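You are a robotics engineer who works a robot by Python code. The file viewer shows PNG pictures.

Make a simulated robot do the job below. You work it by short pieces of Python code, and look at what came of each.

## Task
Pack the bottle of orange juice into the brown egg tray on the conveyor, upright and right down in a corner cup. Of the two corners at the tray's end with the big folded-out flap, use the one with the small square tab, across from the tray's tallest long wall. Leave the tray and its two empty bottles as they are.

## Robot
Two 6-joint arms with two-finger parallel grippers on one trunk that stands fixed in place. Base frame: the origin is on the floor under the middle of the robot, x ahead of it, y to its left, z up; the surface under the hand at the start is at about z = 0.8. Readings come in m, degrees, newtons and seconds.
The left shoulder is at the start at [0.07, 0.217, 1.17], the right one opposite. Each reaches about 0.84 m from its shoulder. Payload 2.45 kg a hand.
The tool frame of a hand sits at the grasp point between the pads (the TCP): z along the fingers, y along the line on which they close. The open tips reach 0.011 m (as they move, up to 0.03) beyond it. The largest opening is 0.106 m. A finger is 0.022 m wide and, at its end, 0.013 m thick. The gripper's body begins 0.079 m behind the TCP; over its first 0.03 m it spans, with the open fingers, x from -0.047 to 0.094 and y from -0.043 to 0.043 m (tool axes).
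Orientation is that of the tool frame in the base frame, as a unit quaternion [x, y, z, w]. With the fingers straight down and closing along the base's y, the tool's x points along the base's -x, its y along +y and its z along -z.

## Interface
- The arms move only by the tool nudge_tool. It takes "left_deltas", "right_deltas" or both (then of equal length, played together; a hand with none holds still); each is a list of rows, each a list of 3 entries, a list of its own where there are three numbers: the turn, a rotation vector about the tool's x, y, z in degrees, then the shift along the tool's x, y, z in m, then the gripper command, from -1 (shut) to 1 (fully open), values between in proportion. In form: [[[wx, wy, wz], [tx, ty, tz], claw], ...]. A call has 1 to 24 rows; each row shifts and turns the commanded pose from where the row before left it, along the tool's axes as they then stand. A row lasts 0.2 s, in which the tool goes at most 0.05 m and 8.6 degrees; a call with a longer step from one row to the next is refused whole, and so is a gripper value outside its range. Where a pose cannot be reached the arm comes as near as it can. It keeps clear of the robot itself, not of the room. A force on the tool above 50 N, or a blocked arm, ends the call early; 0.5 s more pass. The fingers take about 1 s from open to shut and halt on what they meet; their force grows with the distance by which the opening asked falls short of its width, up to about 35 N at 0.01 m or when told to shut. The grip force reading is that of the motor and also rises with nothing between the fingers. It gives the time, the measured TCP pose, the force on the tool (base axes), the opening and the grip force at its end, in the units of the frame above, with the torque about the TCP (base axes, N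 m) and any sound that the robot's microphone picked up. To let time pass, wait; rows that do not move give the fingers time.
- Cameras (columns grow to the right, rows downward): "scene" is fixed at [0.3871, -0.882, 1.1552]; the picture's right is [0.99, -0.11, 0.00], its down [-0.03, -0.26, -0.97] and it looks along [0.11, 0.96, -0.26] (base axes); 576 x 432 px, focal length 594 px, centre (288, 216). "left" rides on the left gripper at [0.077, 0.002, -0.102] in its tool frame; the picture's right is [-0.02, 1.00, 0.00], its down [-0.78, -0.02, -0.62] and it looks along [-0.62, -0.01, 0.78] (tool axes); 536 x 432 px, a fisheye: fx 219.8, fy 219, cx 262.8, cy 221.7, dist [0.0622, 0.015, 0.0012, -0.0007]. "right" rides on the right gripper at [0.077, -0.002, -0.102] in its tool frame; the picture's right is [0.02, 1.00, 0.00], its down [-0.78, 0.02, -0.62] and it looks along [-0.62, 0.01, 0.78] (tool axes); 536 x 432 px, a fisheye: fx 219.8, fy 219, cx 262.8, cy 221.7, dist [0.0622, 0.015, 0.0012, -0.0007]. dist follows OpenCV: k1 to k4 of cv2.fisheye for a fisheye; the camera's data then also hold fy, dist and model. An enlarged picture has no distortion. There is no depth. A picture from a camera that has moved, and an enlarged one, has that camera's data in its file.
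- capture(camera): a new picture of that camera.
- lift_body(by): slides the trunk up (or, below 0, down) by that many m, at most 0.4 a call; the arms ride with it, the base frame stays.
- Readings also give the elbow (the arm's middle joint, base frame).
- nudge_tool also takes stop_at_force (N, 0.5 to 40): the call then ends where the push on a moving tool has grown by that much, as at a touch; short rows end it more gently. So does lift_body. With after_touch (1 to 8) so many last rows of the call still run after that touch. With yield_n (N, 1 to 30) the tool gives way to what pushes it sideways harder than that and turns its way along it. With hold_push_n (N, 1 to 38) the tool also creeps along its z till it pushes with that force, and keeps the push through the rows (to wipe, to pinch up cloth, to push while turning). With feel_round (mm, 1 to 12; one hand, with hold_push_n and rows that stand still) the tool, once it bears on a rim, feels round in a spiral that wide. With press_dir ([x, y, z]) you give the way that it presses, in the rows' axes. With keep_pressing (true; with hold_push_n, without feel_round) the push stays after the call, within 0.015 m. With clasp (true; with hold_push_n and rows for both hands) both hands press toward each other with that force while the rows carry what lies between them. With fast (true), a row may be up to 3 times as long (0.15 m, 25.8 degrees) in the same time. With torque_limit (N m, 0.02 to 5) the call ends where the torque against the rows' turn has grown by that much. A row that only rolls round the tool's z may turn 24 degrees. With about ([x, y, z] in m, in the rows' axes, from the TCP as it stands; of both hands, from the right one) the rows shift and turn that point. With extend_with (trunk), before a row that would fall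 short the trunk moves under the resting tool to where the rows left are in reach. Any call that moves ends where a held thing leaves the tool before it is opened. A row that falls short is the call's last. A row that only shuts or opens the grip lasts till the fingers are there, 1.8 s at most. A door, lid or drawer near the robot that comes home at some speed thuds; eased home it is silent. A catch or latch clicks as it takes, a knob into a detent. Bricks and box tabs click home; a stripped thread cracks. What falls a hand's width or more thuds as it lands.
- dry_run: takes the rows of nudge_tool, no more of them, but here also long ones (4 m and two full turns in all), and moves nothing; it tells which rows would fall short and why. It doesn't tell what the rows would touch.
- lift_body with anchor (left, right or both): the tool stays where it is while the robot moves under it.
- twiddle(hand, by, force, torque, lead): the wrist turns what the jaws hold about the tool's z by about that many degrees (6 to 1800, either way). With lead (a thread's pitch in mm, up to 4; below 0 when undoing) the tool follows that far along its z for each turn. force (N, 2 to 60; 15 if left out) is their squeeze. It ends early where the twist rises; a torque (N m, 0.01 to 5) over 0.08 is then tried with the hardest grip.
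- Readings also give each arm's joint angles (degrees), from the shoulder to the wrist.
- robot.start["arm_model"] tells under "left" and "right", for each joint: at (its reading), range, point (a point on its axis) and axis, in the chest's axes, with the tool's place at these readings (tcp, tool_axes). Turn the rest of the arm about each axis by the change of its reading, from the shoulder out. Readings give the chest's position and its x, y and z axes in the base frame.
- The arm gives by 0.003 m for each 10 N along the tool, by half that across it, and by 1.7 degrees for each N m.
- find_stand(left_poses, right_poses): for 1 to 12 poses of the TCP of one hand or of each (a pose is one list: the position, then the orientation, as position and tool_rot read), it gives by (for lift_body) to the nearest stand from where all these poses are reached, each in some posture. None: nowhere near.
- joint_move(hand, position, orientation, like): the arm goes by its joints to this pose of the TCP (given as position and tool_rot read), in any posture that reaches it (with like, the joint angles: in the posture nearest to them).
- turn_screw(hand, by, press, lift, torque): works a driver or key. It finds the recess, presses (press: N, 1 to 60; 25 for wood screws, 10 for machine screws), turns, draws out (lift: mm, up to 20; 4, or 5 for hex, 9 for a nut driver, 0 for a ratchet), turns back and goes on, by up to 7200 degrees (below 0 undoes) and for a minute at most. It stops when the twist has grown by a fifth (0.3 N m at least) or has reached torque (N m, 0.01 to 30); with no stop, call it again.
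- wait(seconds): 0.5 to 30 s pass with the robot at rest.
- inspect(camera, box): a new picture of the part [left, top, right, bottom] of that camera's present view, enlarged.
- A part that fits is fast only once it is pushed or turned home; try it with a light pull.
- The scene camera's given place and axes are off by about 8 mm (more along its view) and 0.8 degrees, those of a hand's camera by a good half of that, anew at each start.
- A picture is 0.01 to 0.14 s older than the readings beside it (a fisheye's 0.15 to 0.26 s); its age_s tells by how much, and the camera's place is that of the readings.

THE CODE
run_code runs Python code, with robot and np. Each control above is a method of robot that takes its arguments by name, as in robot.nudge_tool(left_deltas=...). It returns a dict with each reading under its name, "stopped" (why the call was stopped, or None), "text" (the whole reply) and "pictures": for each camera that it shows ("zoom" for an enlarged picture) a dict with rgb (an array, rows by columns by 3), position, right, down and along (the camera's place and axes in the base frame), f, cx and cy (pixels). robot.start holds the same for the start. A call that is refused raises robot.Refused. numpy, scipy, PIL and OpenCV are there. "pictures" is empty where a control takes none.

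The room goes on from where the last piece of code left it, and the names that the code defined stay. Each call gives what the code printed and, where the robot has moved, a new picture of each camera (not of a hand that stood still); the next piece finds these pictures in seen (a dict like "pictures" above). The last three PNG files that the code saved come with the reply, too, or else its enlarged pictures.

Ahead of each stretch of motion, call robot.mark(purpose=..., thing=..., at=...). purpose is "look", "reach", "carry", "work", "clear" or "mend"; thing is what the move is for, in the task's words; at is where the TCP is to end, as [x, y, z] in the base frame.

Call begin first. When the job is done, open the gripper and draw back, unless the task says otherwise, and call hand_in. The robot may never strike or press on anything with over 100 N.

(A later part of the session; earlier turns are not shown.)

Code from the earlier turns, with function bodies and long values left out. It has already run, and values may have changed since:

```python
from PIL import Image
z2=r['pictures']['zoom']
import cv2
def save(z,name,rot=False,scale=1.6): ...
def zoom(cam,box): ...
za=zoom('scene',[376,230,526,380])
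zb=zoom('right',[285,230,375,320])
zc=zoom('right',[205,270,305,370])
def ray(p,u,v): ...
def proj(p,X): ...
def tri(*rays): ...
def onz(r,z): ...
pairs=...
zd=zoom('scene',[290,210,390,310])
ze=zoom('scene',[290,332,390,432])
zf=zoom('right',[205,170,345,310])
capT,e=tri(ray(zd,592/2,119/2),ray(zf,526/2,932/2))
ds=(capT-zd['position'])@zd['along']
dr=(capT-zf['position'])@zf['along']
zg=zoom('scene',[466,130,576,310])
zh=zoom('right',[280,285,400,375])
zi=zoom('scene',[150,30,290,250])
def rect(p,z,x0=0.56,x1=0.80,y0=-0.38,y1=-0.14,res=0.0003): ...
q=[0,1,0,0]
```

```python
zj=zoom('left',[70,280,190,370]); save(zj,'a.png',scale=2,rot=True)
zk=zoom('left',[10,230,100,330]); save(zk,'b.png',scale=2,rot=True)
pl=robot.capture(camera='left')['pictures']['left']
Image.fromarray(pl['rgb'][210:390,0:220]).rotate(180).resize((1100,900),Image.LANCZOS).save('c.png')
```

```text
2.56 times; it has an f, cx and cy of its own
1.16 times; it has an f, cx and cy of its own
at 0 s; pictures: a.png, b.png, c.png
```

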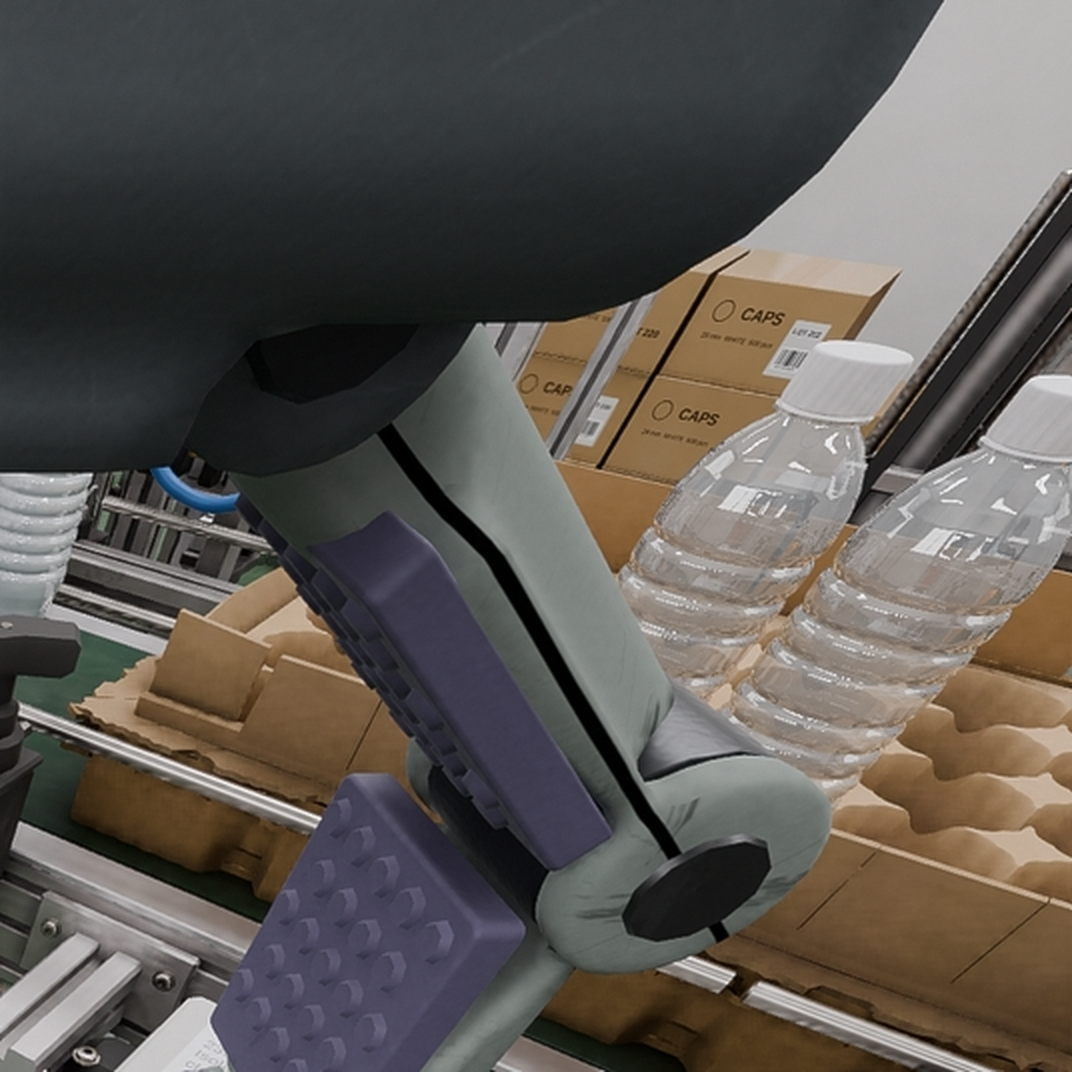

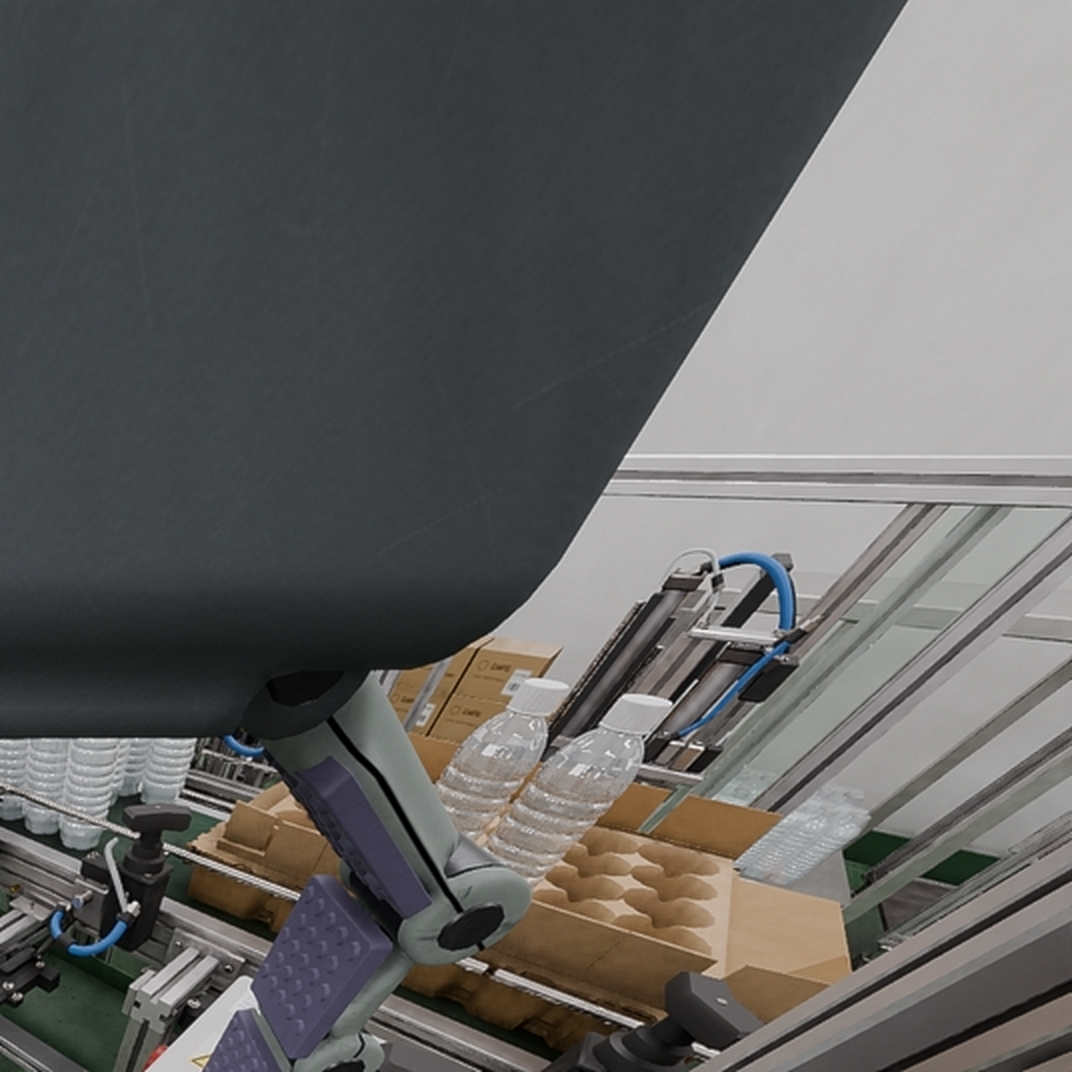

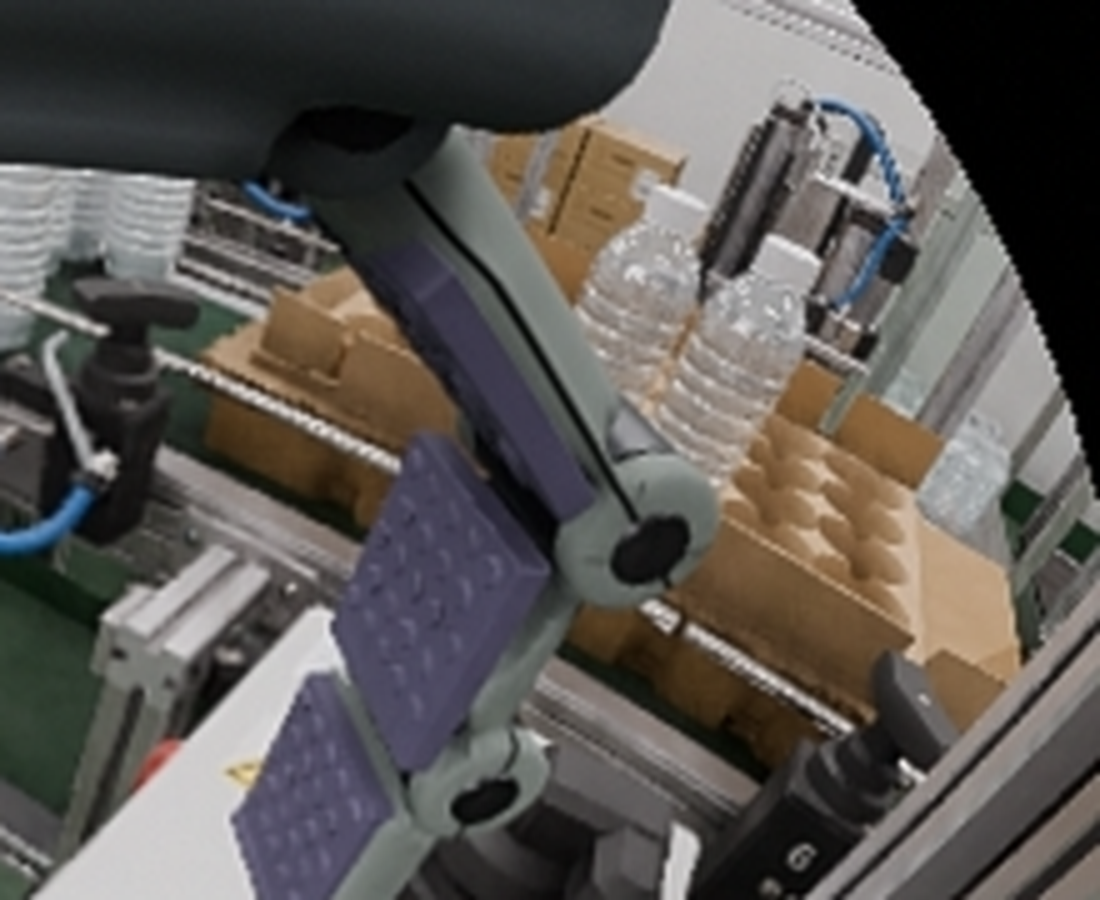

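```python
def rr(p,u,v): return ray(p,536-u/2,536-v/2)
def r2(p,u,v): return ray(p,u/2,v/2)
print('near flap outer',tri(rr(zk,840,903),r2(zc,237,318)))
print('near flap inner',tri(rr(zk,735,875),r2(zc,307,415)))
print('tall wall top end',tri(rr(zk,785,817),r2(zc,167,649)))
print('empty1 cap',tri(rr(zk,647,699),r2(zg,1032,223)))
print('empty2 cap',tri(rr(zj,866,352),r2(zg,1098,188)))
print('far tab top near',tri(rr(zj,271,646),r2(zg,834,412)))
print('side tab top far',tri(rr(zk,745,965),r2(za,383,267),r2(zb,610,565)))
# far strip outer edge: ray from left vs plane from right
o,d1=r2(zh,298,660);_,d2=r2(zh,700,560);n=np.cross(d1,d2)
for uv in [(228,597),(278,569)]:
    ol,dl=rr(zj,*uv); print('far strip outer',ol+dl*((o-ol)@n)/(dl@n))
print('far strip inner',onz(r2(zh,283,630),0.868),onz(r2(zh,755,487),0.868))
from scipy.spatial.transform import Rotation as Rot
from scipy.optimize import least_squares
am=robot.start['arm_model']['right']
def fk(q,pts=False):
    R=np.eye(3);t=np.zeros(3);P=[]
    for i in range(7):
        a=np.array(am['axis'][i]);p=np.array(am['point'][i]);P.append(R@p+t)
        if np.linalg.norm(a)<.5: continue
        Ri=Rot.from_rotvec(a/np.linalg.norm(a)*np.radians(q[i]-am['at'][i])).as_matrix()
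        t=t+R@(p-Ri@p);R=R@Ri
    T=R@np.array(am['tcp'])+t;RT=R@np.array(am['tool_axes']).T
    return (T,RT,np.array(P)) if pts else (T,RT)
idx=[0,1,3,4,5,6];rng=np.array(am['range'])
def ik(p,R,q0,cz=1.17,bounded=False):
    def full(x):
        q=np.zeros(7);q[idx]=x;return q
    def f(x):
        T,RT=fk(full(x));return np.r_[(T+[0.005,0,cz-0.003]-p),0.3*Rot.from_matrix(RT@R.T).as_rotvec()]
    s=least_squares(f,np.array(q0)[idx],**({'bounds':(rng[idx,0],rng[idx,1])} if bounded else {}))
    return full(s.x),np.linalg.norm(s.fun)
R0=Rot.from_quat([0,1,0,0]).as_matrix()
def ori(tilt,yaw): return Rot.from_euler('z',yaw,degrees=True).as_matrix()@Rot.from_euler('y',-tilt,degrees=True).as_matrix()@R0
for cz in [1.17,1.3,1.42]:
  for tilt,zt in [(0,1.012),(30,1.0),(45,0.96),(60,0.95),(90,0.94)]:
    q=am['at'];print('cz',cz,'tilt',tilt)
    for p in [[0.5,-0.353,zt],[0.5,-0.353,zt+.12],[0.66,-0.24,zt+.12],[0.66,-0.24,zt+.02]]:
        q,e=ik(np.array(p),ori(tilt,10),q,cz); print('   ',q.round(0),round(e,4), 'OK' if (e<1e-3 and (q>=rng[:,0]).all() and (q<=rng[:,1]).all()) else '--')
```

```text
near flap outer (array([ 0.733 , -0.4521,  0.8808]), [0.0027, 0.0027])
near flap inner (array([ 0.8073, -0.4429,  0.8668]), [0.0022, 0.0022])
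tall wall top end (array([ 0.8417, -0.4769,  0.9107]), [0.0045, 0.0045])
empty1 cap (array([ 0.7993, -0.1909,  1.0111]), [0.0027, 0.0027])
empty2 cap (array([ 0.8442, -0.146 ,  1.0108]), [0.0024, 0.0024])
far tab top near (array([0.8612, 0.0212, 0.9002]), [0.002, 0.002])
side tab top far (array([ 0.6196, -0.224 ,  0.9005]), [0.0026, 0.0053, 0.0057])
far strip outer [0.9315 0.0132 0.8961]
far strip outer [ 0.9673 -0.0267  0.8954]
far strip inner [ 1.1274 -0.1534  0.868 ] [0.9591 0.0155 0.868 ]
cz 1.17 tilt 0
    [-27. 151.   0.  98. 149. -56.  -6.] 0.0 --
    [-18. 156.   0.  89. 156. -73. -10.] 0.0 --
    [-58. 178.   0.  29. 179. -93. -12.] 0.0 --
    [-58. 177.   0.  46. 179. -76. -12.] 0.0 --
cz 1.17 tilt 30
    [  6.  84.   0. 121.  77. -70.  22.] 0.0 OK
    [  41.   56.    0.  115.   68. -112.   16.] 0.0 OK
    [  62.    7.    0.   83.   12. -116.   -7.] 0.0 --
    [  48.    7.    0.   89.   13. -107.   -7.] 0.0 OK
cz 1.17 tilt 45
    [-10.  90.   0. 124.  60. -46.  37.] 0.0345 --
    [ 14.  90.   0. 123.  79. -64.  27.] 0.0304 --
    [-29. 169.   0. 100.  26.   9. 137.] 0.0 --
    [-41. 169.   0. 101. 131.   8.  31.] 0.0 --
cz 1.17 tilt 60
    [-24.  90.   0. 126.  15. -31.  73.] 0.0528 --
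    [  6.  90.   0. 128.  58. -50.  42.] 0.0674 --
    [-30. 165.   0. 110. -26. -19. 185.] 0.0 --
    [-45. 166.   0. 107. -23. -32. 181.] 0.0 --
cz 1.17 tilt 90
    [-48.  90.   0. 119. -77. -49. 150.] 0.0135 --
    [-31.  90.   0. 128. -53. -45. 130.] 0.0738 --
    [-46. 162.   0. 113. -24. -66. 177.] 0.0 --
    [-64. 166.   0. 103. -23. -77. 179.] 0.0 --
cz 1.3 tilt 0
    [-45. 151.   0.  97. 147. -39.  -4.] 0.0 --
    [-28. 151.   0.  98. 149. -55.  -5.] 0.0 --
    [-60. 177.   0.  48. 179. -72. -12.] 0.0 --
    [-70. 177.   0.  48. 179. -62. -12.] 0.0 --
cz 1.3 tilt 30
    [ -5.  63.   0. 118.  56. -68.  15.] 0.0 OK
    [  0.  93.   0. 121.  81. -61.  24.] 0.0 OK
    [-42. 173.   0.  89.   8.  20. 157.] 0.0 --
    [-55. 173.   0.  87.  25.  10. 139.] 0.0 --
cz 1.3 tilt 45
    [-25.  72.   0. 118.  41. -35.  31.] 0.0 OK
    [-12.  90.   0. 124.  58. -44.  38.] 0.0331 --
    [-45. 169.   0. 100. 141.  11.  20.] 0.0 --
    [-61. 171.   0.  93. 151.  20.  11.] 0.0 --
cz 1.3 tilt 60
    [-33.  67.   0. 116.   5. -17.  57.] 0.0 OK
    [-26.  90.   0. 125.  10. -30.  76.] 0.0494 --
    [ 17.  14.   0. 105.  21. -63.  -6.] 0.0 OK
    [ 11.  11.   0.  95.  22. -47. -12.] 0.0 OK
cz 1.3 tilt 90
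    [-27.  38.   0.  98.  23.  21.  12.] 0.0 OK
    [-48.  90.   0. 118. 102.  49. -29.] 0.0076 --
    [-70. 167.   0.  99. 157.  79.  -0.] 0.0 --
    [-89. 171.   0.  82. 160.  81.   3.] 0.0 --
cz 1.42 tilt 0
    [  17.   24.    0.   88.   24. -106.  -11.] 0.0 OK
    [  26.   29.    0.   97.   31. -123.   -6.] 0.0 --
    [  59.    3.    0.   47.    1. -106.  -12.] 0.0 OK
    [ 57.   2.   0.  33.   1. -90. -12.] 0.0 OK
cz 1.42 tilt 30
    [ -8.  40.   0. 105.  40. -64.  -0.] 0.0 OK
    [ -5.  63.   0. 118.  56. -68.  15.] 0.0 OK
    [ 32.   7.   0.  86.  12. -88.  -9.] 0.0 OK
    [ 27.   6.   0.  76.  11. -73. -12.] 0.0 OK
cz 1.42 tilt 45
    [-17.  38.   0. 101.  40. -37.  -6.] 0.0 OK
    [-25.  72.   0. 118.  41. -35.  31.] 0.0 OK
    [ 19.   9.   0.  91.  17. -66. -10.] 0.0 OK
    [ 17.   7.   0.  77.  18. -50. -15.] 0.0 OK
cz 1.42 tilt 60
    [-21.  34.   0.  94.  59. -15. -29.] 0.0 OK
    [-33.  67.   0. 116.   5. -17.  57.] 0.0 OK
    [ 10.  10.   0.  93.  22. -44. -13.] 0.0 OK
    [ 11.   8.   0.  75.  31. -28. -27.] 0.0 OK
cz 1.42 tilt 90
    [-13.  23.   0.  66.  -7.  39.  28.] 0.0 OK
    [-27.  38.   0.  98.  23.  21.  12.] 0.0 OK
    [  5.   9.   0.  78. -52.  14.  60.] 0.0 OK
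    [ 15.   6.   0.  46. -22.  32.  26.] 0.0 OK
at 0 s; pictures: none, as the robot has not moved
```

```python
S0=robot.start['pictures']['scene'];Rr0=robot.start['pictures']['right'];L0=robot.start['pictures']['left']
for uv in [(333,104),(365,78),(345,112),(374,86)]: print('pillar foot R',onz(ray(Rr0,*uv),0.0))
for uv in [(220,63),(229,72),(203,100)]: print('pillar foot L',onz(ray(L0,*uv),0.0))
def ony(r,y):
    o,d=r; return o+d*(y-o[1])/d[1]
for uv in [(165,62),(280,62),(280,33)]: print('pillar S',ony(ray(S0,*uv),0.0),ony(ray(S0,*uv),-0.08))
for uv in [(530,275),(450,195),(520,125),(450,103)]:
    o,d=ray(Rr0,*uv);print('az R',np.degrees(np.arctan2(d[1],d[0])),ony((o,d),-0.05))
for tilt in [30,35,40]:
  for yaw in [-10,0]:
    q=np.array([10,60,0,118,60,-70,10.]);print('tilt',tilt,'yaw',yaw)
    R=ori(tilt,yaw)
    g=np.array([0.5,-0.353,0.995])-0.012*R[:,2]
    for p in [g-0.05*R[:,2],g,g+[0,0,.12],g+[0.155,0.11,.12],g+[0.155,0.11,.01]]:
        q,e=ik(np.array(p),R,q,1.17); print('   ',p,q.round(0),round(e,4), 'OK' if (e<1e-3 and (q>=rng[:,0]).all() and (q<=rng[:,1]).all()) else '--', fk(q,True)[2][3]+[0,0,1.17])
```

```text
pillar foot R [ 0.445  -0.0148  0.    ]
pillar foot R [0.2939 0.1316 0.    ]
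pillar foot R [0.4789 0.0549 0.    ]
pillar foot R [0.3253 0.1874 0.    ]
pillar foot L [0.2805 0.1426 0.    ]
pillar foot L [0.3262 0.1817 0.    ]
pillar foot L [0.4509 0.0424 0.    ]
pillar S [0.3123 0.     1.1464] [ 0.3191 -0.08    1.1472]
pillar S [0.4759 0.     1.1462] [ 0.4678 -0.08    1.147 ]
pillar S [0.476  0.     1.1863] [ 0.4679 -0.08    1.1834]
az R 66.45929269938175 [ 0.4431 -0.05    1.0513]
az R 65.87201975887561 [ 0.447  -0.05    0.8719]
az R 90.2469957772806 [ 0.3026 -0.05    0.9329]
az R 89.2506257703404 [ 0.3082 -0.05    0.7934]
tilt 30 yaw -10
    [ 0.4695 -0.3476  1.0487] [  8. 103.   0. 130.  82. -69.  53.] 0.0 OK [ 0.0872 -0.5067  1.2397]
    [ 0.4941 -0.352   1.0054] [ -7. 119.   0. 126.  83. -48.  59.] 0.0 OK [ 0.1155 -0.4759  1.3113]
    [ 0.4941 -0.352   1.1254] [  5. 136.   0. 119. 114. -49.  40.] 0.0 OK [ 0.0794 -0.4247  1.3848]
    [ 0.6491 -0.242   1.1254] [-28. 179.   0.  87. 171. -37.  15.] 0.0 -- [ 0.2309 -0.2221  1.4211]
    [ 0.6491 -0.242   1.0154] [-37. 179.   0.  93. 165. -21.  22.] 0.0 -- [ 0.2707 -0.2227  1.39  ]
tilt 30 yaw 0
    [ 0.469  -0.353   1.0487] [ 14.  90.   0. 126.  80. -78.  38.] 0.0102 -- [ 0.0964 -0.514   1.1777]
    [ 0.494  -0.353   1.0054] [ 10.  77.   0. 124.  69. -81.  34.] 0.0 OK [ 0.1086 -0.5067  1.1113]
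    [ 0.494  -0.353   1.1254] [  43.   52.    0.  118.   61. -118.   25.] 0.0 -- [ 0.2136 -0.4514  1.057 ]
    [ 0.649  -0.243   1.1254] [  62.    4.    0.   87.    4. -119.   -0.] 0.0 -- [ 0.3429 -0.2395  1.0561]
    [ 0.649  -0.243   1.0154] [  45.    5.    0.   93.    5. -109.    0.] 0.0 OK [ 0.3    -0.242   0.9841]
tilt 35 yaw -10
    [ 0.465  -0.3468  1.0458] [ 12.  90.   0. 133.  70. -79.  54.] 0.0112 -- [ 0.0966 -0.514   1.1768]
    [ 0.4932 -0.3518  1.0048] [ -2. 101.   0. 129.  68. -61.  59.] 0.0 OK [ 0.0987 -0.5084  1.2276]
    [ 0.4932 -0.3518  1.1248] [  8. 128.   0. 123. 101. -51.  48.] 0.0 OK [ 0.0696 -0.4507  1.3564]
    [ 0.6482 -0.2418  1.1248] [-25. 179.   0.  92. 167. -29.  19.] 0.0 -- [ 0.2207 -0.2199  1.4275]
    [ 0.6482 -0.2418  1.0148] [-36. 179.   0.  97. 154. -13.  33.] 0.0 -- [ 0.2655 -0.2202  1.3948]
tilt 35 yaw 0
    [ 0.4644 -0.353   1.0458] [ 12.  90.   0. 129.  76. -75.  41.] 0.0262 -- [ 0.0965 -0.514   1.1771]
    [ 0.4931 -0.353   1.0048] [  3.  90.   0. 126.  70. -66.  41.] 0.0102 -- [ 0.0972 -0.514   1.1724]
    [ 0.4931 -0.353   1.1248] [ 13. 116.   0. 122. 100. -58.  34.] 0.0 OK [ 0.0678 -0.4844  1.3034]
    [ 0.6481 -0.243   1.1248] [-25. 175.   0.  93. 175. -28.   0.] 0.0 -- [ 0.2187 -0.2416  1.4274]
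    [ 0.6481 -0.243   1.0148] [-36. 175.   0.  98. 171. -12.   4.] 0.0 -- [ 0.2635 -0.2443  1.3948]
tilt 40 yaw -10
    [ 0.4608 -0.3461  1.0425] [ 10.  90.   0. 136.  64. -77.  59.] 0.0232 -- [ 0.0968 -0.514   1.1759]
    [ 0.4924 -0.3517  1.0042] [  1.  90.   0. 132.  57. -68.  59.] 0.0079 -- [ 0.0972 -0.514   1.1712]
    [ 0.4924 -0.3517  1.1242] [  34.   63.    0.  128.   60. -105.   40.] 0.0 OK [ 0.1663 -0.4827  1.0768]
    [ 0.6474 -0.2417  1.1242] [  55.    0.    0.   97.   -7. -112.    5.] 0.0 OK [ 0.3275 -0.2176  1.0227]
    [ 0.6474 -0.2417  1.0142] [  38.    0.    0.  102.   -6. -100.    7.] 0.0 OK [ 0.2753 -0.2177  0.9554]
tilt 40 yaw 0
    [ 0.4601 -0.353   1.0425] [ 11.  90.   0. 132.  70. -73.  45.] 0.0412 -- [ 0.0967 -0.514   1.1762]
    [ 0.4923 -0.353   1.0042] [  1.  90.   0. 128.  64. -63.  45.] 0.022 -- [ 0.0972 -0.514   1.1715]
    [ 0.4923 -0.353   1.1242] [ 24.  90.   0. 125.  80. -77.  37.] 0.0032 -- [ 0.0947 -0.514   1.1826]
    [ 0.6473 -0.243   1.1242] [  54.    5.    0.   98.    6. -112.    1.] 0.0 OK [ 0.3258 -0.2444  1.0223]
    [ 0.6473 -0.243   1.0142] [  38.    6.    0.  102.    6. -100.    1.] 0.0 OK [ 0.273  -0.2471  0.9554]
at 0 s; pictures: none, as the robot has not moved
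```

```python
for tilt,yaw in [(40,-20),(40,-25),(42,-25),(45,-25),(45,-30)]:
    q=np.array([10,45,0,118,45,-90,30.]);print('tilt',tilt,'yaw',yaw)
    R=ori(tilt,yaw)
    g=np.array([0.499,-0.355,0.996])-0.018*R[:,2]
    for p,yw in [(g-0.05*R[:,2],yaw),(g,yaw),(g+[0,0,.06],yaw),(g+[0.02,0.015,.12],yaw),(g+[0.08,0.06,.125],yaw*.5),(g+[0.155,0.11,.125],0),(g+[0.155,0.11,.01],0)]:
        q,e=ik(np.array(p),ori(tilt,yw),q,1.17); print('   ',p,q.round(0),round(e,4), 'OK' if (e<1e-3 and (q>=rng[:,0]).all() and (q<=rng[:,1]).all()) else '--', fk(q,True)[2][3]+[0,0,1.17])
```

```text
tilt 40 yaw -20
    [ 0.4579 -0.3401  1.0481] [ 10.  90.   0. 139.  61. -83.  70.] 0.0041 -- [ 0.0967 -0.514   1.1761]
    [ 0.4881 -0.351   1.0098] [  9.  66.   0. 134.  44. -92.  56.] 0.0 OK [ 0.1163 -0.489   1.0576]
    [ 0.4881 -0.351   1.0698] [  24.   58.    0.  132.   46. -106.   49.] 0.0 OK [ 0.1583 -0.4699  1.0403]
    [ 0.5081 -0.336   1.1298] [  43.   32.    0.  125.   25. -128.   28.] 0.0 -- [ 0.2618 -0.3745  1.0071]
    [ 0.5681 -0.291   1.1348] [  49.   15.    0.  115.   11. -124.   11.] 0.0 -- [ 0.3041 -0.2953  1.0054]
    [ 0.6431 -0.241   1.1348] [  56.    5.    0.   98.    5. -114.    1.] 0.0 OK [ 0.3293 -0.2425  1.0281]
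    [ 0.6431 -0.241   1.0198] [  38.    6.    0.  103.    6. -101.    1.] 0.0 OK [ 0.2739 -0.2455  0.956 ]
tilt 40 yaw -25
    [ 0.4594 -0.3365  1.0481] [  18.   58.    0.  139.   42. -110.   57.] 0.0 OK [ 0.1454 -0.4692  1.031 ]
    [ 0.4885 -0.3501  1.0098] [  14.   51.    0.  134.   32. -105.   50.] 0.0 OK [ 0.1411 -0.4473  0.9954]
    [ 0.4885 -0.3501  1.0698] [  27.   46.    0.  132.   34. -117.   45.] 0.0 -- [ 0.1881 -0.4313  1.0011]
    [ 0.5085 -0.3351  1.1298] [  44.   26.    0.  125.   13. -131.   25.] 0.0 -- [ 0.2761 -0.3455  0.9994]
    [ 0.5685 -0.2901  1.1348] [  49.   13.    0.  114.    6. -124.   11.] 0.0 -- [ 0.3069 -0.2842  1.0045]
    [ 0.6435 -0.2401  1.1348] [  56.    5.    0.   98.    5. -114.    1.] 0.0 OK [ 0.3294 -0.2415  1.0283]
    [ 0.6435 -0.2401  1.0198] [  38.    5.    0.  103.    5. -101.    1.] 0.0 OK [ 0.2742 -0.2443  0.9561]
tilt 42 yaw -25
    [ 0.4578 -0.3358  1.0465] [  16.   63.    0.  141.   43. -106.   61.] 0.0 OK [ 0.133  -0.481   1.0475]
    [ 0.4881 -0.3499  1.0094] [  12.   53.    0.  135.   31. -102.   52.] 0.0 OK [ 0.1334 -0.4532  1.0002]
    [ 0.4881 -0.3499  1.0694] [  25.   48.    0.  134.   34. -114.   46.] 0.0 OK [ 0.1793 -0.4382  1.004 ]
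    [ 0.5081 -0.3349  1.1294] [  43.   26.    0.  126.   13. -129.   26.] 0.0 -- [ 0.271  -0.3476  0.9949]
    [ 0.5681 -0.2899  1.1344] [  48.   13.    0.  116.    6. -123.   11.] 0.0 -- [ 0.3024 -0.2854  0.9987]
    [ 0.6431 -0.2399  1.1344] [  54.    5.    0.  100.    5. -112.    1.] 0.0 OK [ 0.3256 -0.2423  1.0215]
    [ 0.6431 -0.2399  1.0194] [ 37.   6.   0. 105.   6. -99.   1.] 0.0 OK [ 0.2682 -0.2451  0.9506]
tilt 45 yaw -25
    [ 0.4554 -0.3347  1.0441] [  3. 107.   0. 144.  57. -72.  89.] 0.0 OK [ 0.0924 -0.5003  1.2612]
    [ 0.4875 -0.3496  1.0087] [-11. 124.   0. 137.  52. -55. 103.] 0.0 OK [ 0.1286 -0.4617  1.3304]
    [ 0.4875 -0.3496  1.0687] [ -0. 129.   0. 136.  67. -53.  93.] 0.0 OK [ 0.0972 -0.449   1.3563]
    [ 0.5075 -0.3346  1.1287] [  2. 153.   0. 129.  91. -36.  86.] 0.0 -- [ 0.0892 -0.3505  1.437 ]
    [ 0.5675 -0.2896  1.1337] [ -8. 166.   0. 119. 111. -18.  65.] 0.0 -- [ 0.1348 -0.2869  1.4534]
    [ 0.6425 -0.2396  1.1337] [-20. 175.   0. 103. 170. -12.   5.] 0.0 -- [ 0.1966 -0.2434  1.4391]
    [ 0.6425 -0.2396  1.0187] [-33. 174.   0. 107. 193.   5. -19.] 0.0 -- [ 0.2538 -0.2461  1.4027]
tilt 45 yaw -30
    [ 0.4574 -0.331   1.0441] [  17.   39.    0.  142.   18. -118.   46.] 0.0 -- [ 0.1646 -0.4044  0.9592]
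    [ 0.488  -0.3486  1.0087] [  12.   40.    0.  136.   16. -108.   46.] 0.0 OK [ 0.1454 -0.4081  0.9547]
    [ 0.488  -0.3486  1.0687] [  25.   38.    0.  135.   18. -119.   41.] 0.0 -- [ 0.1953 -0.3985  0.9707]
    [ 0.508  -0.3336  1.1287] [  42.   19.    0.  128.   -2. -129.   21.] 0.0 -- [ 0.2766 -0.3148  0.9807]
    [ 0.568  -0.2886  1.1337] [  46.   11.    0.  118.    1. -120.   11.] 0.0 -- [ 0.2984 -0.2735  0.9891]
    [ 0.643  -0.2386  1.1337] [  52.    5.    0.  103.    5. -110.    1.] 0.0 OK [ 0.3196 -0.2423  1.0116]
    [ 0.643  -0.2386  1.0187] [ 34.   5.   0. 107.   5. -96.   2.] 0.0 OK [ 0.2592 -0.2449  0.9428]
at 0 s; pictures: none, as the robot has not moved
```

```python
for tilt,yaw in [(30,-5),(30,-10),(35,-15),(35,-18),(40,-22)]:
    q=np.array([10,45,0,118,45,-90,30.]);print('tilt',tilt,'yaw',yaw)
    R=ori(tilt,yaw)
    g=np.array([0.499,-0.355,0.996])-0.018*R[:,2]
    h=np.array([np.cos(np.radians(yaw)),np.sin(np.radians(yaw)),0])
    D=np.array([0.155,0.11,0]);U=np.array([0,0,.125])
    for p,yw,cz in [(g-0.03*h+[0,0,0.02],yaw,1.17),(g,yaw,1.17)]+[(g+U+D*s,yaw*(1-s),1.295) for s in (.15,.3,.5,.75,1)]+[(g+D+[0,0,.01],0,1.295),(g+D+[-.06,0,.08],0,1.295)]:
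        q,e=ik(np.array(p),ori(tilt,yw),q,cz); print('   ',p,q.round(0),round(e,4), 'OK' if (e<1e-3 and (q>=rng[:,0]).all() and (q<=rng[:,1]).all()) else '--', fk(q,True)[2][3]+[0,0,cz])
```

```text
tilt 30 yaw -5
    [ 0.4601 -0.3516  1.0316] [ 11.  90.   0. 129.  76. -78.  46.] 0.0135 -- [ 0.0967 -0.514   1.1763]
    [ 0.49   -0.3542  1.0116] [ -1. 106.   0. 126.  81. -58.  48.] 0.0 OK [ 0.0987 -0.5022  1.2531]
    [ 0.5133 -0.3377  1.1366] [-12. 132.   0. 122.  94. -36.  51.] 0.0 OK [ 0.1378 -0.4388  1.4828]
    [ 0.5365 -0.3212  1.1366] [-18. 145.   0. 118. 106. -25.  48.] 0.0 OK [ 0.1719 -0.3862  1.5186]
    [ 0.5675 -0.2992  1.1366] [-24. 157.   0. 112. 127. -18.  35.] 0.0 -- [ 0.2075 -0.3305  1.534 ]
    [ 0.6063 -0.2717  1.1366] [-31. 168.   0. 104. 156. -16.  14.] 0.0 -- [ 0.2411 -0.2794  1.5309]
    [ 0.645  -0.2442  1.1366] [-37. 175.   0.  94. 174. -19.   1.] 0.0 -- [ 0.2682 -0.2436  1.5158]
    [ 0.645  -0.2442  1.0216] [-52. 175.   0.  92. 173.  -6.   2.] 0.0 -- [ 0.3185 -0.2427  1.4563]
    [ 0.585  -0.2442  1.0916] [-34. 173.   0. 110. 152.  -7.  21.] 0.0 -- [ 0.2565 -0.2546  1.5243]
tilt 30 yaw -10
    [ 0.4606 -0.3482  1.0316] [ 10.  90.   0. 131.  74. -80.  52.] 0.0064 -- [ 0.0967 -0.514   1.1763]
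    [ 0.4901 -0.3534  1.0116] [ -5. 116.   0. 126.  82. -52.  57.] 0.0 OK [ 0.1073 -0.4849  1.2963]
    [ 0.5134 -0.3369  1.1366] [-13. 136.   0. 122.  93. -34.  58.] 0.0 OK [ 0.1449 -0.4243  1.4962]
    [ 0.5366 -0.3204  1.1366] [-19. 148.   0. 118. 105. -25.  54.] 0.0 -- [ 0.1764 -0.3748  1.5248]
    [ 0.5676 -0.2984  1.1366] [-25. 159.   0. 112. 126. -18.  40.] 0.0 -- [ 0.2095 -0.3229  1.5363]
    [ 0.6064 -0.2709  1.1366] [-31. 168.   0. 104. 155. -16.  16.] 0.0 -- [ 0.2417 -0.2758  1.5314]
    [ 0.6451 -0.2434  1.1366] [-37. 175.   0.  94. 174. -19.   1.] 0.0 -- [ 0.2683 -0.2428  1.5158]
    [ 0.6451 -0.2434  1.0216] [-52. 175.   0.  92. 173.  -6.   2.] 0.0 -- [ 0.3186 -0.242   1.4562]
    [ 0.5851 -0.2434  1.0916] [-34. 173.   0. 110. 153.  -7.  21.] 0.0 -- [ 0.2566 -0.2536  1.5243]
tilt 35 yaw -15
    [ 0.46   -0.3446  1.0307] [  9.  90.   0. 135.  66. -80.  62.] 0.0079 -- [ 0.0969 -0.514   1.1753]
    [ 0.489  -0.3523  1.0107] [ -4. 111.   0. 130.  70. -56.  69.] 0.0 OK [ 0.1041 -0.494   1.2757]
    [ 0.5123 -0.3358  1.1357] [-13. 135.   0. 127.  78. -36.  76.] 0.0 OK [ 0.1424 -0.4286  1.4927]
    [ 0.5355 -0.3193  1.1357] [-18. 147.   0. 123.  84. -25.  77.] 0.0 -- [ 0.1736 -0.3765  1.5249]
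    [ 0.5665 -0.2973  1.1357] [-24. 159.   0. 117.  97. -15.  70.] 0.0 -- [ 0.206  -0.3234  1.5382]
    [ 0.6053 -0.2698  1.1357] [-30. 168.   0. 108. 132.  -9.  41.] 0.0 -- [ 0.2372 -0.2763  1.5345]
    [ 0.644  -0.2423  1.1357] [-35. 175.   0.  99. 170. -11.   4.] 0.0 -- [ 0.263  -0.2442  1.5203]
    [ 0.644  -0.2423  1.0207] [-51. 175.   0.  96. 187.   3. -12.] 0.0 -- [ 0.3172 -0.2428  1.4582]
    [ 0.584  -0.2423  1.0907] [-33. 172.   0. 114. 230.   4. -57.] 0.0 -- [ 0.2545 -0.256   1.5257]
tilt 35 yaw -18
    [ 0.4606 -0.3425  1.0307] [  8.  90.   0. 136.  65. -81.  65.] 0.002 -- [ 0.0968 -0.514   1.1759]
    [ 0.4892 -0.3518  1.0107] [ -6. 119.   0. 130.  71. -52.  76.] 0.0 OK [ 0.1131 -0.4765  1.3111]
    [ 0.5124 -0.3353  1.1357] [-14. 138.   0. 127.  78. -35.  81.] 0.0 OK [ 0.1487 -0.4152  1.5038]
    [ 0.5357 -0.3188  1.1357] [-19. 150.   0. 123.  84. -24.  81.] 0.0 -- [ 0.1775 -0.3666  1.5297]
    [ 0.5667 -0.2968  1.1357] [-24. 160.   0. 117.  97. -15.  73.] 0.0 -- [ 0.2078 -0.3172  1.5398]
    [ 0.6054 -0.2693  1.1357] [-30. 169.   0. 108. 131. -10.  43.] 0.0 -- [ 0.2377 -0.2735  1.5348]
    [ 0.6442 -0.2418  1.1357] [-35. 175.   0.  99. 171. -11.   4.] 0.0 -- [ 0.2631 -0.2436  1.5202]
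    [ 0.6442 -0.2418  1.0207] [-51. 175.   0.  96. 187.   3. -12.] 0.0 -- [ 0.3173 -0.2423  1.4581]
    [ 0.5842 -0.2418  1.0907] [-33. 172.   0. 114. 229.   4. -56.] 0.0 -- [ 0.2547 -0.2552  1.5257]
tilt 40 yaw -22
    [ 0.4605 -0.3394  1.0298] [  6.  90.   0. 140.  57. -82.  73.] 0.0003 OK [ 0.097  -0.514   1.1743]
    [ 0.4883 -0.3507  1.0098] [ -8. 121.   0. 134.  61. -53.  89.] 0.0 OK [ 0.1183 -0.4724  1.3168]
    [ 0.5115 -0.3342  1.1348] [-15. 139.   0. 130.  64. -37.  98.] 0.0 OK [ 0.1529 -0.4101  1.5069]
    [ 0.5348 -0.3177  1.1348] [-19. 151.   0. 126.  65. -27. 103.] 0.0 -- [ 0.1799 -0.362   1.5315]
    [ 0.5658 -0.2957  1.1348] [-24. 161.   0. 120.  66. -17. 106.] 0.0 -- [ 0.2079 -0.314   1.541 ]
    [ 0.6045 -0.2682  1.1348] [-29. 169.   0. 112.  73.  -8. 102.] 0.0 -- [ 0.2359 -0.2726  1.5363]
    [ 0.6433 -0.2407  1.1348] [-35. 174.   0. 103. 146.  -3.  28.] 0.0 -- [ 0.2601 -0.2448  1.5227]
    [ 0.6433 -0.2407  1.0198] [-52. 175.   0. 100. 179.  11.  -4.] 0.0 -- [ 0.3177 -0.2429  1.4574]
    [ 0.5833 -0.2407  1.0898] [-34. 172.   0. 117. 192.  11. -19.] 0.0 -- [ 0.255  -0.2573  1.525 ]
at 0 s; pictures: none, as the robot has not moved
```

```python
def ik(p,R,q0,cz=1.17):
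    def full(x):
        q=np.zeros(7);q[idx]=x;return q
    def f(x):
        T,RT=fk(full(x));return np.r_[(T+[0.005,0,cz-0.003]-p),0.3*Rot.from_matrix(RT@R.T).as_rotvec()]
    lo=np.full(6,-360.);hi=np.full(6,360.);hi[1]=89.9
    s=least_squares(f,np.minimum(np.array(q0,float)[idx],hi-5),bounds=(lo,hi),xtol=1e-12,ftol=1e-12,gtol=1e-14)
    return full(s.x),np.linalg.norm(s.fun)
for tilt,yaw in [(30,-18),(35,-22),(35,-25),(40,-27),(40,-30)]:
    q=np.array([10,45,0,118,45,-90,30.]);print('tilt',tilt,'yaw',yaw)
    R=ori(tilt,yaw)
    g=np.array([0.499,-0.355,0.996])-0.018*R[:,2]
    h=np.array([np.cos(np.radians(yaw)),np.sin(np.radians(yaw)),0])
    D=np.array([0.155,0.11,0]);U=np.array([0,0,.125])
    for p,yw,cz in [(g-0.03*h+[0,0,0.02],yaw,1.17),(g,yaw,1.17)]+[(g+U+D*s,yaw*(1-s),1.295) for s in (.15,.3,.5,.75,1)]+[(g+D+[0,0,.01],0,1.295),(g+D+[-.06,0,.08],0,1.295)]:
        q,e=ik(np.array(p),ori(tilt,yw),q,cz); print('   ',p,q.round(0),round(e,4), 'OK' if (e<1e-3 and (q>=rng[:,0]).all() and (q<=rng[:,1]).all()) else '--', fk(q,True)[2][3]+[0,0,cz])
```

```text
tilt 30 yaw -18
    [ 0.4619 -0.3429  1.0316] [  19.   66.    0.  132.   58. -104.   53.] 0.0 OK [ 0.1351 -0.4873  1.0634]
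    [ 0.4904 -0.3522  1.0116] [  20.   52.    0.  127.   46. -108.   42.] 0.0 OK [ 0.1586 -0.4518  1.01  ]
    [ 0.5137 -0.3357  1.1366] [  26.   38.    0.  123.   33. -115.   31.] 0.0 OK [ 0.1966 -0.3984  1.0964]
    [ 0.5369 -0.3192  1.1366] [  30.   28.    0.  119.   24. -117.   22.] 0.0 -- [ 0.224  -0.3552  1.0818]
    [ 0.5679 -0.2972  1.1366] [  34.   18.    0.  112.   15. -116.   13.] 0.0 -- [ 0.2508 -0.3105  1.0788]
    [ 0.6067 -0.2697  1.1366] [  39.   10.    0.  104.    9. -113.    6.] 0.0 OK [ 0.276  -0.27    1.0879]
    [ 0.6454 -0.2422  1.1366] [  44.    5.    0.   94.    5. -109.    0.] 0.0 OK [ 0.2967 -0.2418  1.1051]
    [ 0.6454 -0.2422  1.0216] [ 31.   5.   0.  92.   5. -94.   0.] 0.0 OK [ 0.2475 -0.2409  1.0579]
    [ 0.5854 -0.2422  1.0916] [  30.    7.    0.  110.    7. -110.    2.] 0.0 OK [ 0.2418 -0.252   1.0551]
tilt 35 yaw -22
    [ 0.4616 -0.3399  1.0307] [  16.   64.    0.  136.   50. -104.   57.] 0.0 OK [ 0.1324 -0.4841  1.0541]
    [ 0.4894 -0.3511  1.0107] [  17.   52.    0.  130.   40. -106.   47.] 0.0 OK [ 0.1491 -0.4519  1.0053]
    [ 0.5127 -0.3346  1.1357] [  22.   37.    0.  127.   28. -112.   34.] 0.0 OK [ 0.1847 -0.3969  1.0879]
    [ 0.5359 -0.3181  1.1357] [  26.   27.    0.  123.   20. -113.   25.] 0.0 OK [ 0.2107 -0.3534  1.0715]
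    [ 0.5669 -0.2961  1.1357] [  30.   18.    0.  117.   13. -112.   15.] 0.0 OK [ 0.2367 -0.3091  1.067 ]
    [ 0.6057 -0.2686  1.1357] [  35.   10.    0.  108.    8. -109.    7.] 0.0 OK [ 0.262  -0.2699  1.0747]
    [ 0.6444 -0.2411  1.1357] [  41.    5.    0.   99.    5. -105.    1.] 0.0 OK [ 0.2834 -0.2431  1.0903]
    [ 0.6444 -0.2411  1.0207] [ 27.   5.   0.  96.   5. -89.   1.] 0.0 OK [ 0.2309 -0.2418  1.0463]
    [ 0.5844 -0.2411  1.0907] [  26.    7.    0.  114.    7. -105.    3.] 0.0 OK [ 0.2249 -0.2543  1.0441]
tilt 35 yaw -25
    [ 0.4625 -0.338   1.0307] [  19.   53.    0.  136.   41. -113.   53.] 0.0 OK [ 0.1547 -0.4534  1.0103]
    [ 0.4896 -0.3506  1.0107] [  18.   47.    0.  130.   34. -111.   46.] 0.0 OK [ 0.1608 -0.4328  0.9864]
    [ 0.5129 -0.3341  1.1357] [  23.   34.    0.  126.   24. -114.   34.] 0.0 OK [ 0.1915 -0.3827  1.0802]
    [ 0.5361 -0.3176  1.1357] [  26.   25.    0.  122.   17. -114.   25.] 0.0 OK [ 0.2146 -0.3431  1.0681]
    [ 0.5671 -0.2956  1.1357] [  31.   17.    0.  116.   11. -112.   15.] 0.0 OK [ 0.2386 -0.3028  1.0659]
    [ 0.6059 -0.2681  1.1357] [  36.   10.    0.  108.    7. -109.    7.] 0.0 OK [ 0.2625 -0.267   1.0745]
    [ 0.6446 -0.2406  1.1357] [  41.    5.    0.   99.    5. -105.    1.] 0.0 OK [ 0.2836 -0.2425  1.0903]
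    [ 0.6446 -0.2406  1.0207] [ 27.   5.   0.  96.   5. -89.   1.] 0.0 OK [ 0.231  -0.2412  1.0464]
    [ 0.5846 -0.2406  1.0907] [  26.    7.    0.  114.    7. -105.    3.] 0.0 OK [ 0.2251 -0.2535  1.0441]
tilt 40 yaw -27
    [ 0.462  -0.3361  1.0298] [  16.   51.    0.  139.   33. -112.   54.] 0.0 OK [ 0.1482 -0.4468  0.9979]
    [ 0.4887 -0.3497  1.0098] [  15.   46.    0.  133.   27. -108.   48.] 0.0 OK [ 0.1499 -0.4304  0.9786]
    [ 0.5119 -0.3332  1.1348] [  19.   33.    0.  130.   18. -110.   35.] 0.0 OK [ 0.178  -0.3798  1.0708]
    [ 0.5352 -0.3167  1.1348] [  23.   25.    0.  126.   12. -110.   26.] 0.0 OK [ 0.1998 -0.3404  1.0577]
    [ 0.5662 -0.2947  1.1348] [  27.   17.    0.  120.    8. -108.   16.] 0.0 OK [ 0.223  -0.3011  1.0545]
    [ 0.6049 -0.2672  1.1348] [  32.   10.    0.  112.    6. -104.    8.] 0.0 OK [ 0.2472 -0.267   1.0619]
    [ 0.6437 -0.2397  1.1348] [  37.    5.    0.  103.    5. -100.    1.] 0.0 OK [ 0.2691 -0.2439  1.0763]
    [ 0.6437 -0.2397  1.0198] [ 24.   5.   0. 100.   5. -83.   1.] 0.0 OK [ 0.2139 -0.242   1.036 ]
    [ 0.5837 -0.2397  1.0898] [ 22.   8.   0. 117.   7. -99.   4.] 0.0 OK [ 0.207  -0.2558  1.034 ]
tilt 40 yaw -30
    [ 0.463  -0.3342  1.0298] [  18.   40.    0.  139.   22. -119.   47.] 0.0 -- [ 0.1677 -0.4066  0.9627]
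    [ 0.489  -0.3492  1.0098] [  17.   39.    0.  133.   20. -112.   45.] 0.0 OK [ 0.162  -0.4053  0.9588]
    [ 0.5122 -0.3327  1.1348] [  20.   29.    0.  129.   13. -112.   33.] 0.0 OK [ 0.1854 -0.3615  1.0621]
    [ 0.5355 -0.3162  1.1348] [  23.   22.    0.  126.    8. -111.   25.] 0.0 OK [ 0.2042 -0.3274  1.0538]
    [ 0.5665 -0.2942  1.1348] [  27.   15.    0.  120.    5. -108.   16.] 0.0 OK [ 0.2251 -0.2932  1.0532]
    [ 0.6052 -0.2667  1.1348] [  32.    9.    0.  112.    4. -104.    8.] 0.0 OK [ 0.2479 -0.2634  1.0616]
    [ 0.644  -0.2392  1.1348] [  37.    5.    0.  103.    5. -100.    1.] 0.0 OK [ 0.2693 -0.2433  1.0764]
    [ 0.644  -0.2392  1.0198] [ 24.   5.   0. 100.   5. -83.   1.] 0.0 OK [ 0.2142 -0.2414  1.0361]
    [ 0.584  -0.2392  1.0898] [ 22.   7.   0. 117.   7. -99.   3.] 0.0 OK [ 0.2073 -0.2549  1.034 ]
at 0 s; pictures: none, as the robot has not moved
```

```python
TILT,YAW=38,-25
Rg=ori(TILT,YAW); hdir=np.array([np.cos(np.radians(YAW)),np.sin(np.radians(YAW)),0])
g=np.array([0.499,-0.355,0.996])-0.018*Rg[:,2]
pre=g-0.028*hdir+[0,0,0.022]
qpre,e=ik(pre,Rg,[10,45,0,118,45,-90,30.]);print(pre,qpre,e)
for s in np.linspace(0,1,9):
    T,RT,P=fk(np.array(am['at'])*(1-s)+qpre*s,True);T=T+[0.005,0,1.167]
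    print(round(s,2),T,'tips',T+RT@[0,.053,.011],T+RT@[0,-.053,.011],'cam',T+RT@[.094,0,-.1],'elbow',P[3]+[0,0,1.17])
print(onz(ray(Rr0,170,8),0.8),onz(ray(Rr0,170,8),0.0), proj(Rr0,[0.15,-0.45,0.8]),proj(S0,[0.15,-0.45,0.93]))
zl=zoom('right',[100,0,300,120]);save(zl,'a.png',scale=1.5)
```

```text
[ 0.4636 -0.3385  1.0322] [  16.7812   55.8923    0.      137.6682   40.5501 -109.49     55.4295] 8.252140262977244e-16
0.0 [ 0.3819 -0.3661  1.0301] tips [ 0.3819 -0.3131  1.0191] [ 0.3819 -0.4191  1.0191] cam [ 0.2876 -0.3661  1.1298] elbow [ 0.0895 -0.5116  1.2133]
0.12 [ 0.3912 -0.3673  1.02  ] tips [ 0.3929 -0.3149  1.0067] [ 0.3909 -0.4208  1.0114] cam [ 0.2913 -0.3613  1.1139] elbow [ 0.0944 -0.5138  1.1874]
0.25 [ 0.402  -0.3666  1.0128] tips [ 0.406  -0.3147  0.9976] [ 0.4008 -0.4203  1.0061] cam [ 0.2962 -0.3544  1.0993] elbow [ 0.1    -0.5136  1.1615]
0.38 [ 0.4136 -0.3641  1.0085] tips [ 0.4205 -0.3129  0.9922] [ 0.411  -0.4179  1.0034] cam [ 0.302  -0.3456  1.0862] elbow [ 0.1062 -0.5109  1.1359]
0.5 [ 0.4255 -0.3602  1.0074] tips [ 0.436  -0.3098  0.9907] [ 0.4209 -0.4139  1.0033] cam [ 0.3087 -0.3351  1.075 ] elbow [ 0.113  -0.5059  1.1108]
0.62 [ 0.437  -0.3552  1.0095] tips [ 0.4517 -0.3057  0.9932] [ 0.43   -0.4087  1.0055] cam [ 0.316  -0.3231  1.0658] elbow [ 0.1203 -0.4985  1.0864]
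0.75 [ 0.4476 -0.3496  1.0145] tips [ 0.4667 -0.3012  0.9997] [ 0.4377 -0.4027  1.0099] cam [ 0.324  -0.3099  1.059 ] elbow [ 0.1281 -0.4888  1.063 ]
0.88 [ 0.4566 -0.3439  1.0222] tips [ 0.4805 -0.2969  1.0099] [ 0.4436 -0.3961  1.016 ] cam [ 0.3323 -0.2958  1.0547] elbow [ 0.1361 -0.4769  1.0407]
1.0 [ 0.4636 -0.3385  1.0322] tips [ 0.4921 -0.2933  1.0235] [ 0.4473 -0.3894  1.0235] cam [ 0.3406 -0.2812  1.0531] elbow [ 0.1444 -0.4629  1.0196]
[ 0.2119 -0.4921  0.8   ] [-0.0098 -0.7878  0.    ] [[200.0618 -41.309 ]] [[-89.4815 365.0584]]
1.03 times; it has an f, cx and cy of its own
at 0 s; pictures: a.png
```

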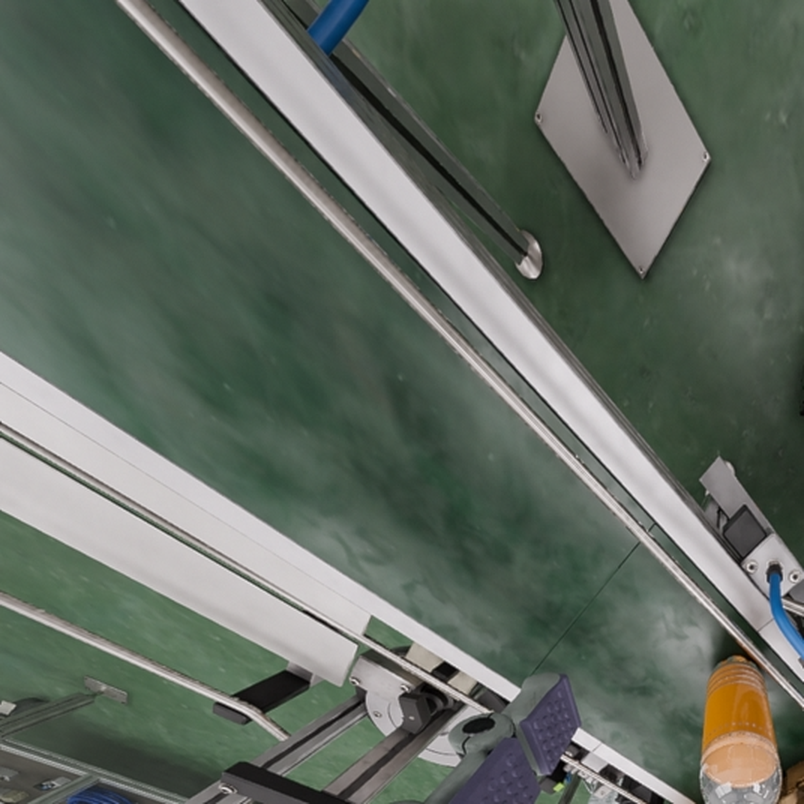

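```python
for uv in [(633,172),(540,117),(707,157),(643,272)]: print(onz(ray(zl,uv[0]/1.5,uv[1]/1.5),0.0))
for z in (0.3,0.6,0.8): print('hose',onz(ray(zl,320/1.5,45/1.5),z),onz(ray(zl,348/1.5,0),z))
Image.fromarray(Rr0['rgb'][0:110,90:330]).resize((1200,550),Image.LANCZOS).save('a.png')
```

```text
[-0.1067 -0.5461  0.    ]
[-0.1573 -0.702  -0.    ]
[-0.1249 -0.4082  0.    ]
[ 0.0085 -0.5424  0.    ]
hose [-0.0756 -0.8654  0.3   ] [-0.1024 -0.8143  0.3   ]
hose [ 0.0612 -0.6866  0.6   ] [ 0.044  -0.6539  0.6   ]
hose [ 0.1524 -0.5674  0.8   ] [ 0.1417 -0.547   0.8   ]
at 0 s; pictures: a.png
```

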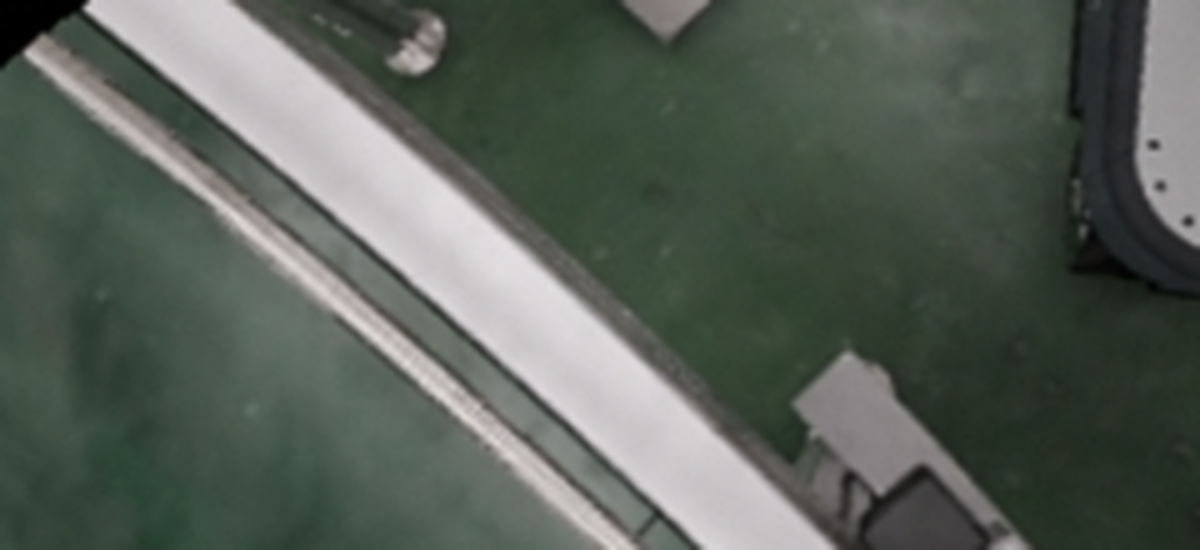

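```python
pre=g-0.030*hdir+[0,0,0.014]
qpre,e=ik(pre,Rg,[10,45,0,118,45,-90,30.]);print(pre,qpre,e)
robot.mark(purpose='reach',thing='bottle of orange juice',at=[float(v) for v in g])
r=robot.joint_move(hand='right',position=pre.tolist(),orientation=Rot.from_matrix(Rg).as_quat().tolist(),like=qpre.tolist())
print(r['text']); last=r
```

```text
[ 0.4618 -0.3376  1.0242] [  14.5596   57.4945    0.      138.2578   40.7232 -107.4269   56.9431] 3.2263901327233504e-16
t: 2.7
left_position: [0.4013, 0.3369, 1.0299]
left_tool_rot: [-0.001, 1.0, -0.001, -0.001]
left_force: [-0.8, 0.6, -0.2]
left_ft_torque: [-0.01, 0.0, -0.01]
left_grip_width: 0.106
left_finger_force: 0.0
left_joint angles: [-4.5, 131.0, 0.0, 120.5, 124.8, -66.4, 24.7]
left_elbow: [0.1161, 0.4396, 1.3616]
right_position: [0.4613, -0.3376, 1.0238]
right_tool_rot: [0.206, 0.923, -0.07, 0.318]
right_force: [0.4, 0.3, -0.8]
right_ft_torque: [0.0, 0.01, 0.01]
right_grip_width: 0.1062
right_finger_force: 0.1
right_joint angles: [14.3, 57.6, 0.0, 138.4, 40.5, -107.1, 57.2]
right_elbow: [0.1363, -0.4672, 1.024]
trunk travel left (down, up): [-0.643, 0.297]
chest position: [0.0024, 0.0004, 1.1696]
chest axes: [[1.0, 0.0, -0.002], [0.0, 1.0, 0.0], [0.002, 0.0, 1.0]]
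at 3 s; pictures: scene, right
```

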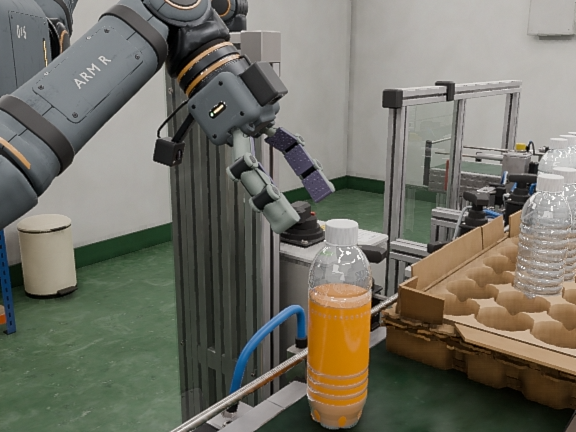

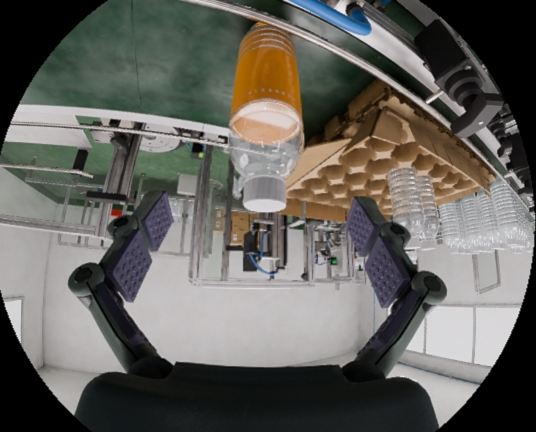

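```python
P1=dict(last); R1=seen['right']
z1a=zoom('right',[130,150,400,270]);save(z1a,'a.png',scale=2)
z1b=zoom('right',[335,90,425,180]);save(z1b,'b.png',scale=2)
z1s=zoom('scene',[230,120,380,260]);save(z1s,'c.png',scale=2)
z1c=zoom('right',[215,120,315,220])
z1t=zoom('right',[285,80,485,240])
```

```text
1.73 times; it has an f, cx and cy of its own
3.86 times; it has an f, cx and cy of its own
3.09 times; it has an f, cx and cy of its own
4.94 times; it has an f, cx and cy of its own
1.59 times; it has an f, cx and cy of its own
at 3 s; pictures: a.png, b.png, c.png
```

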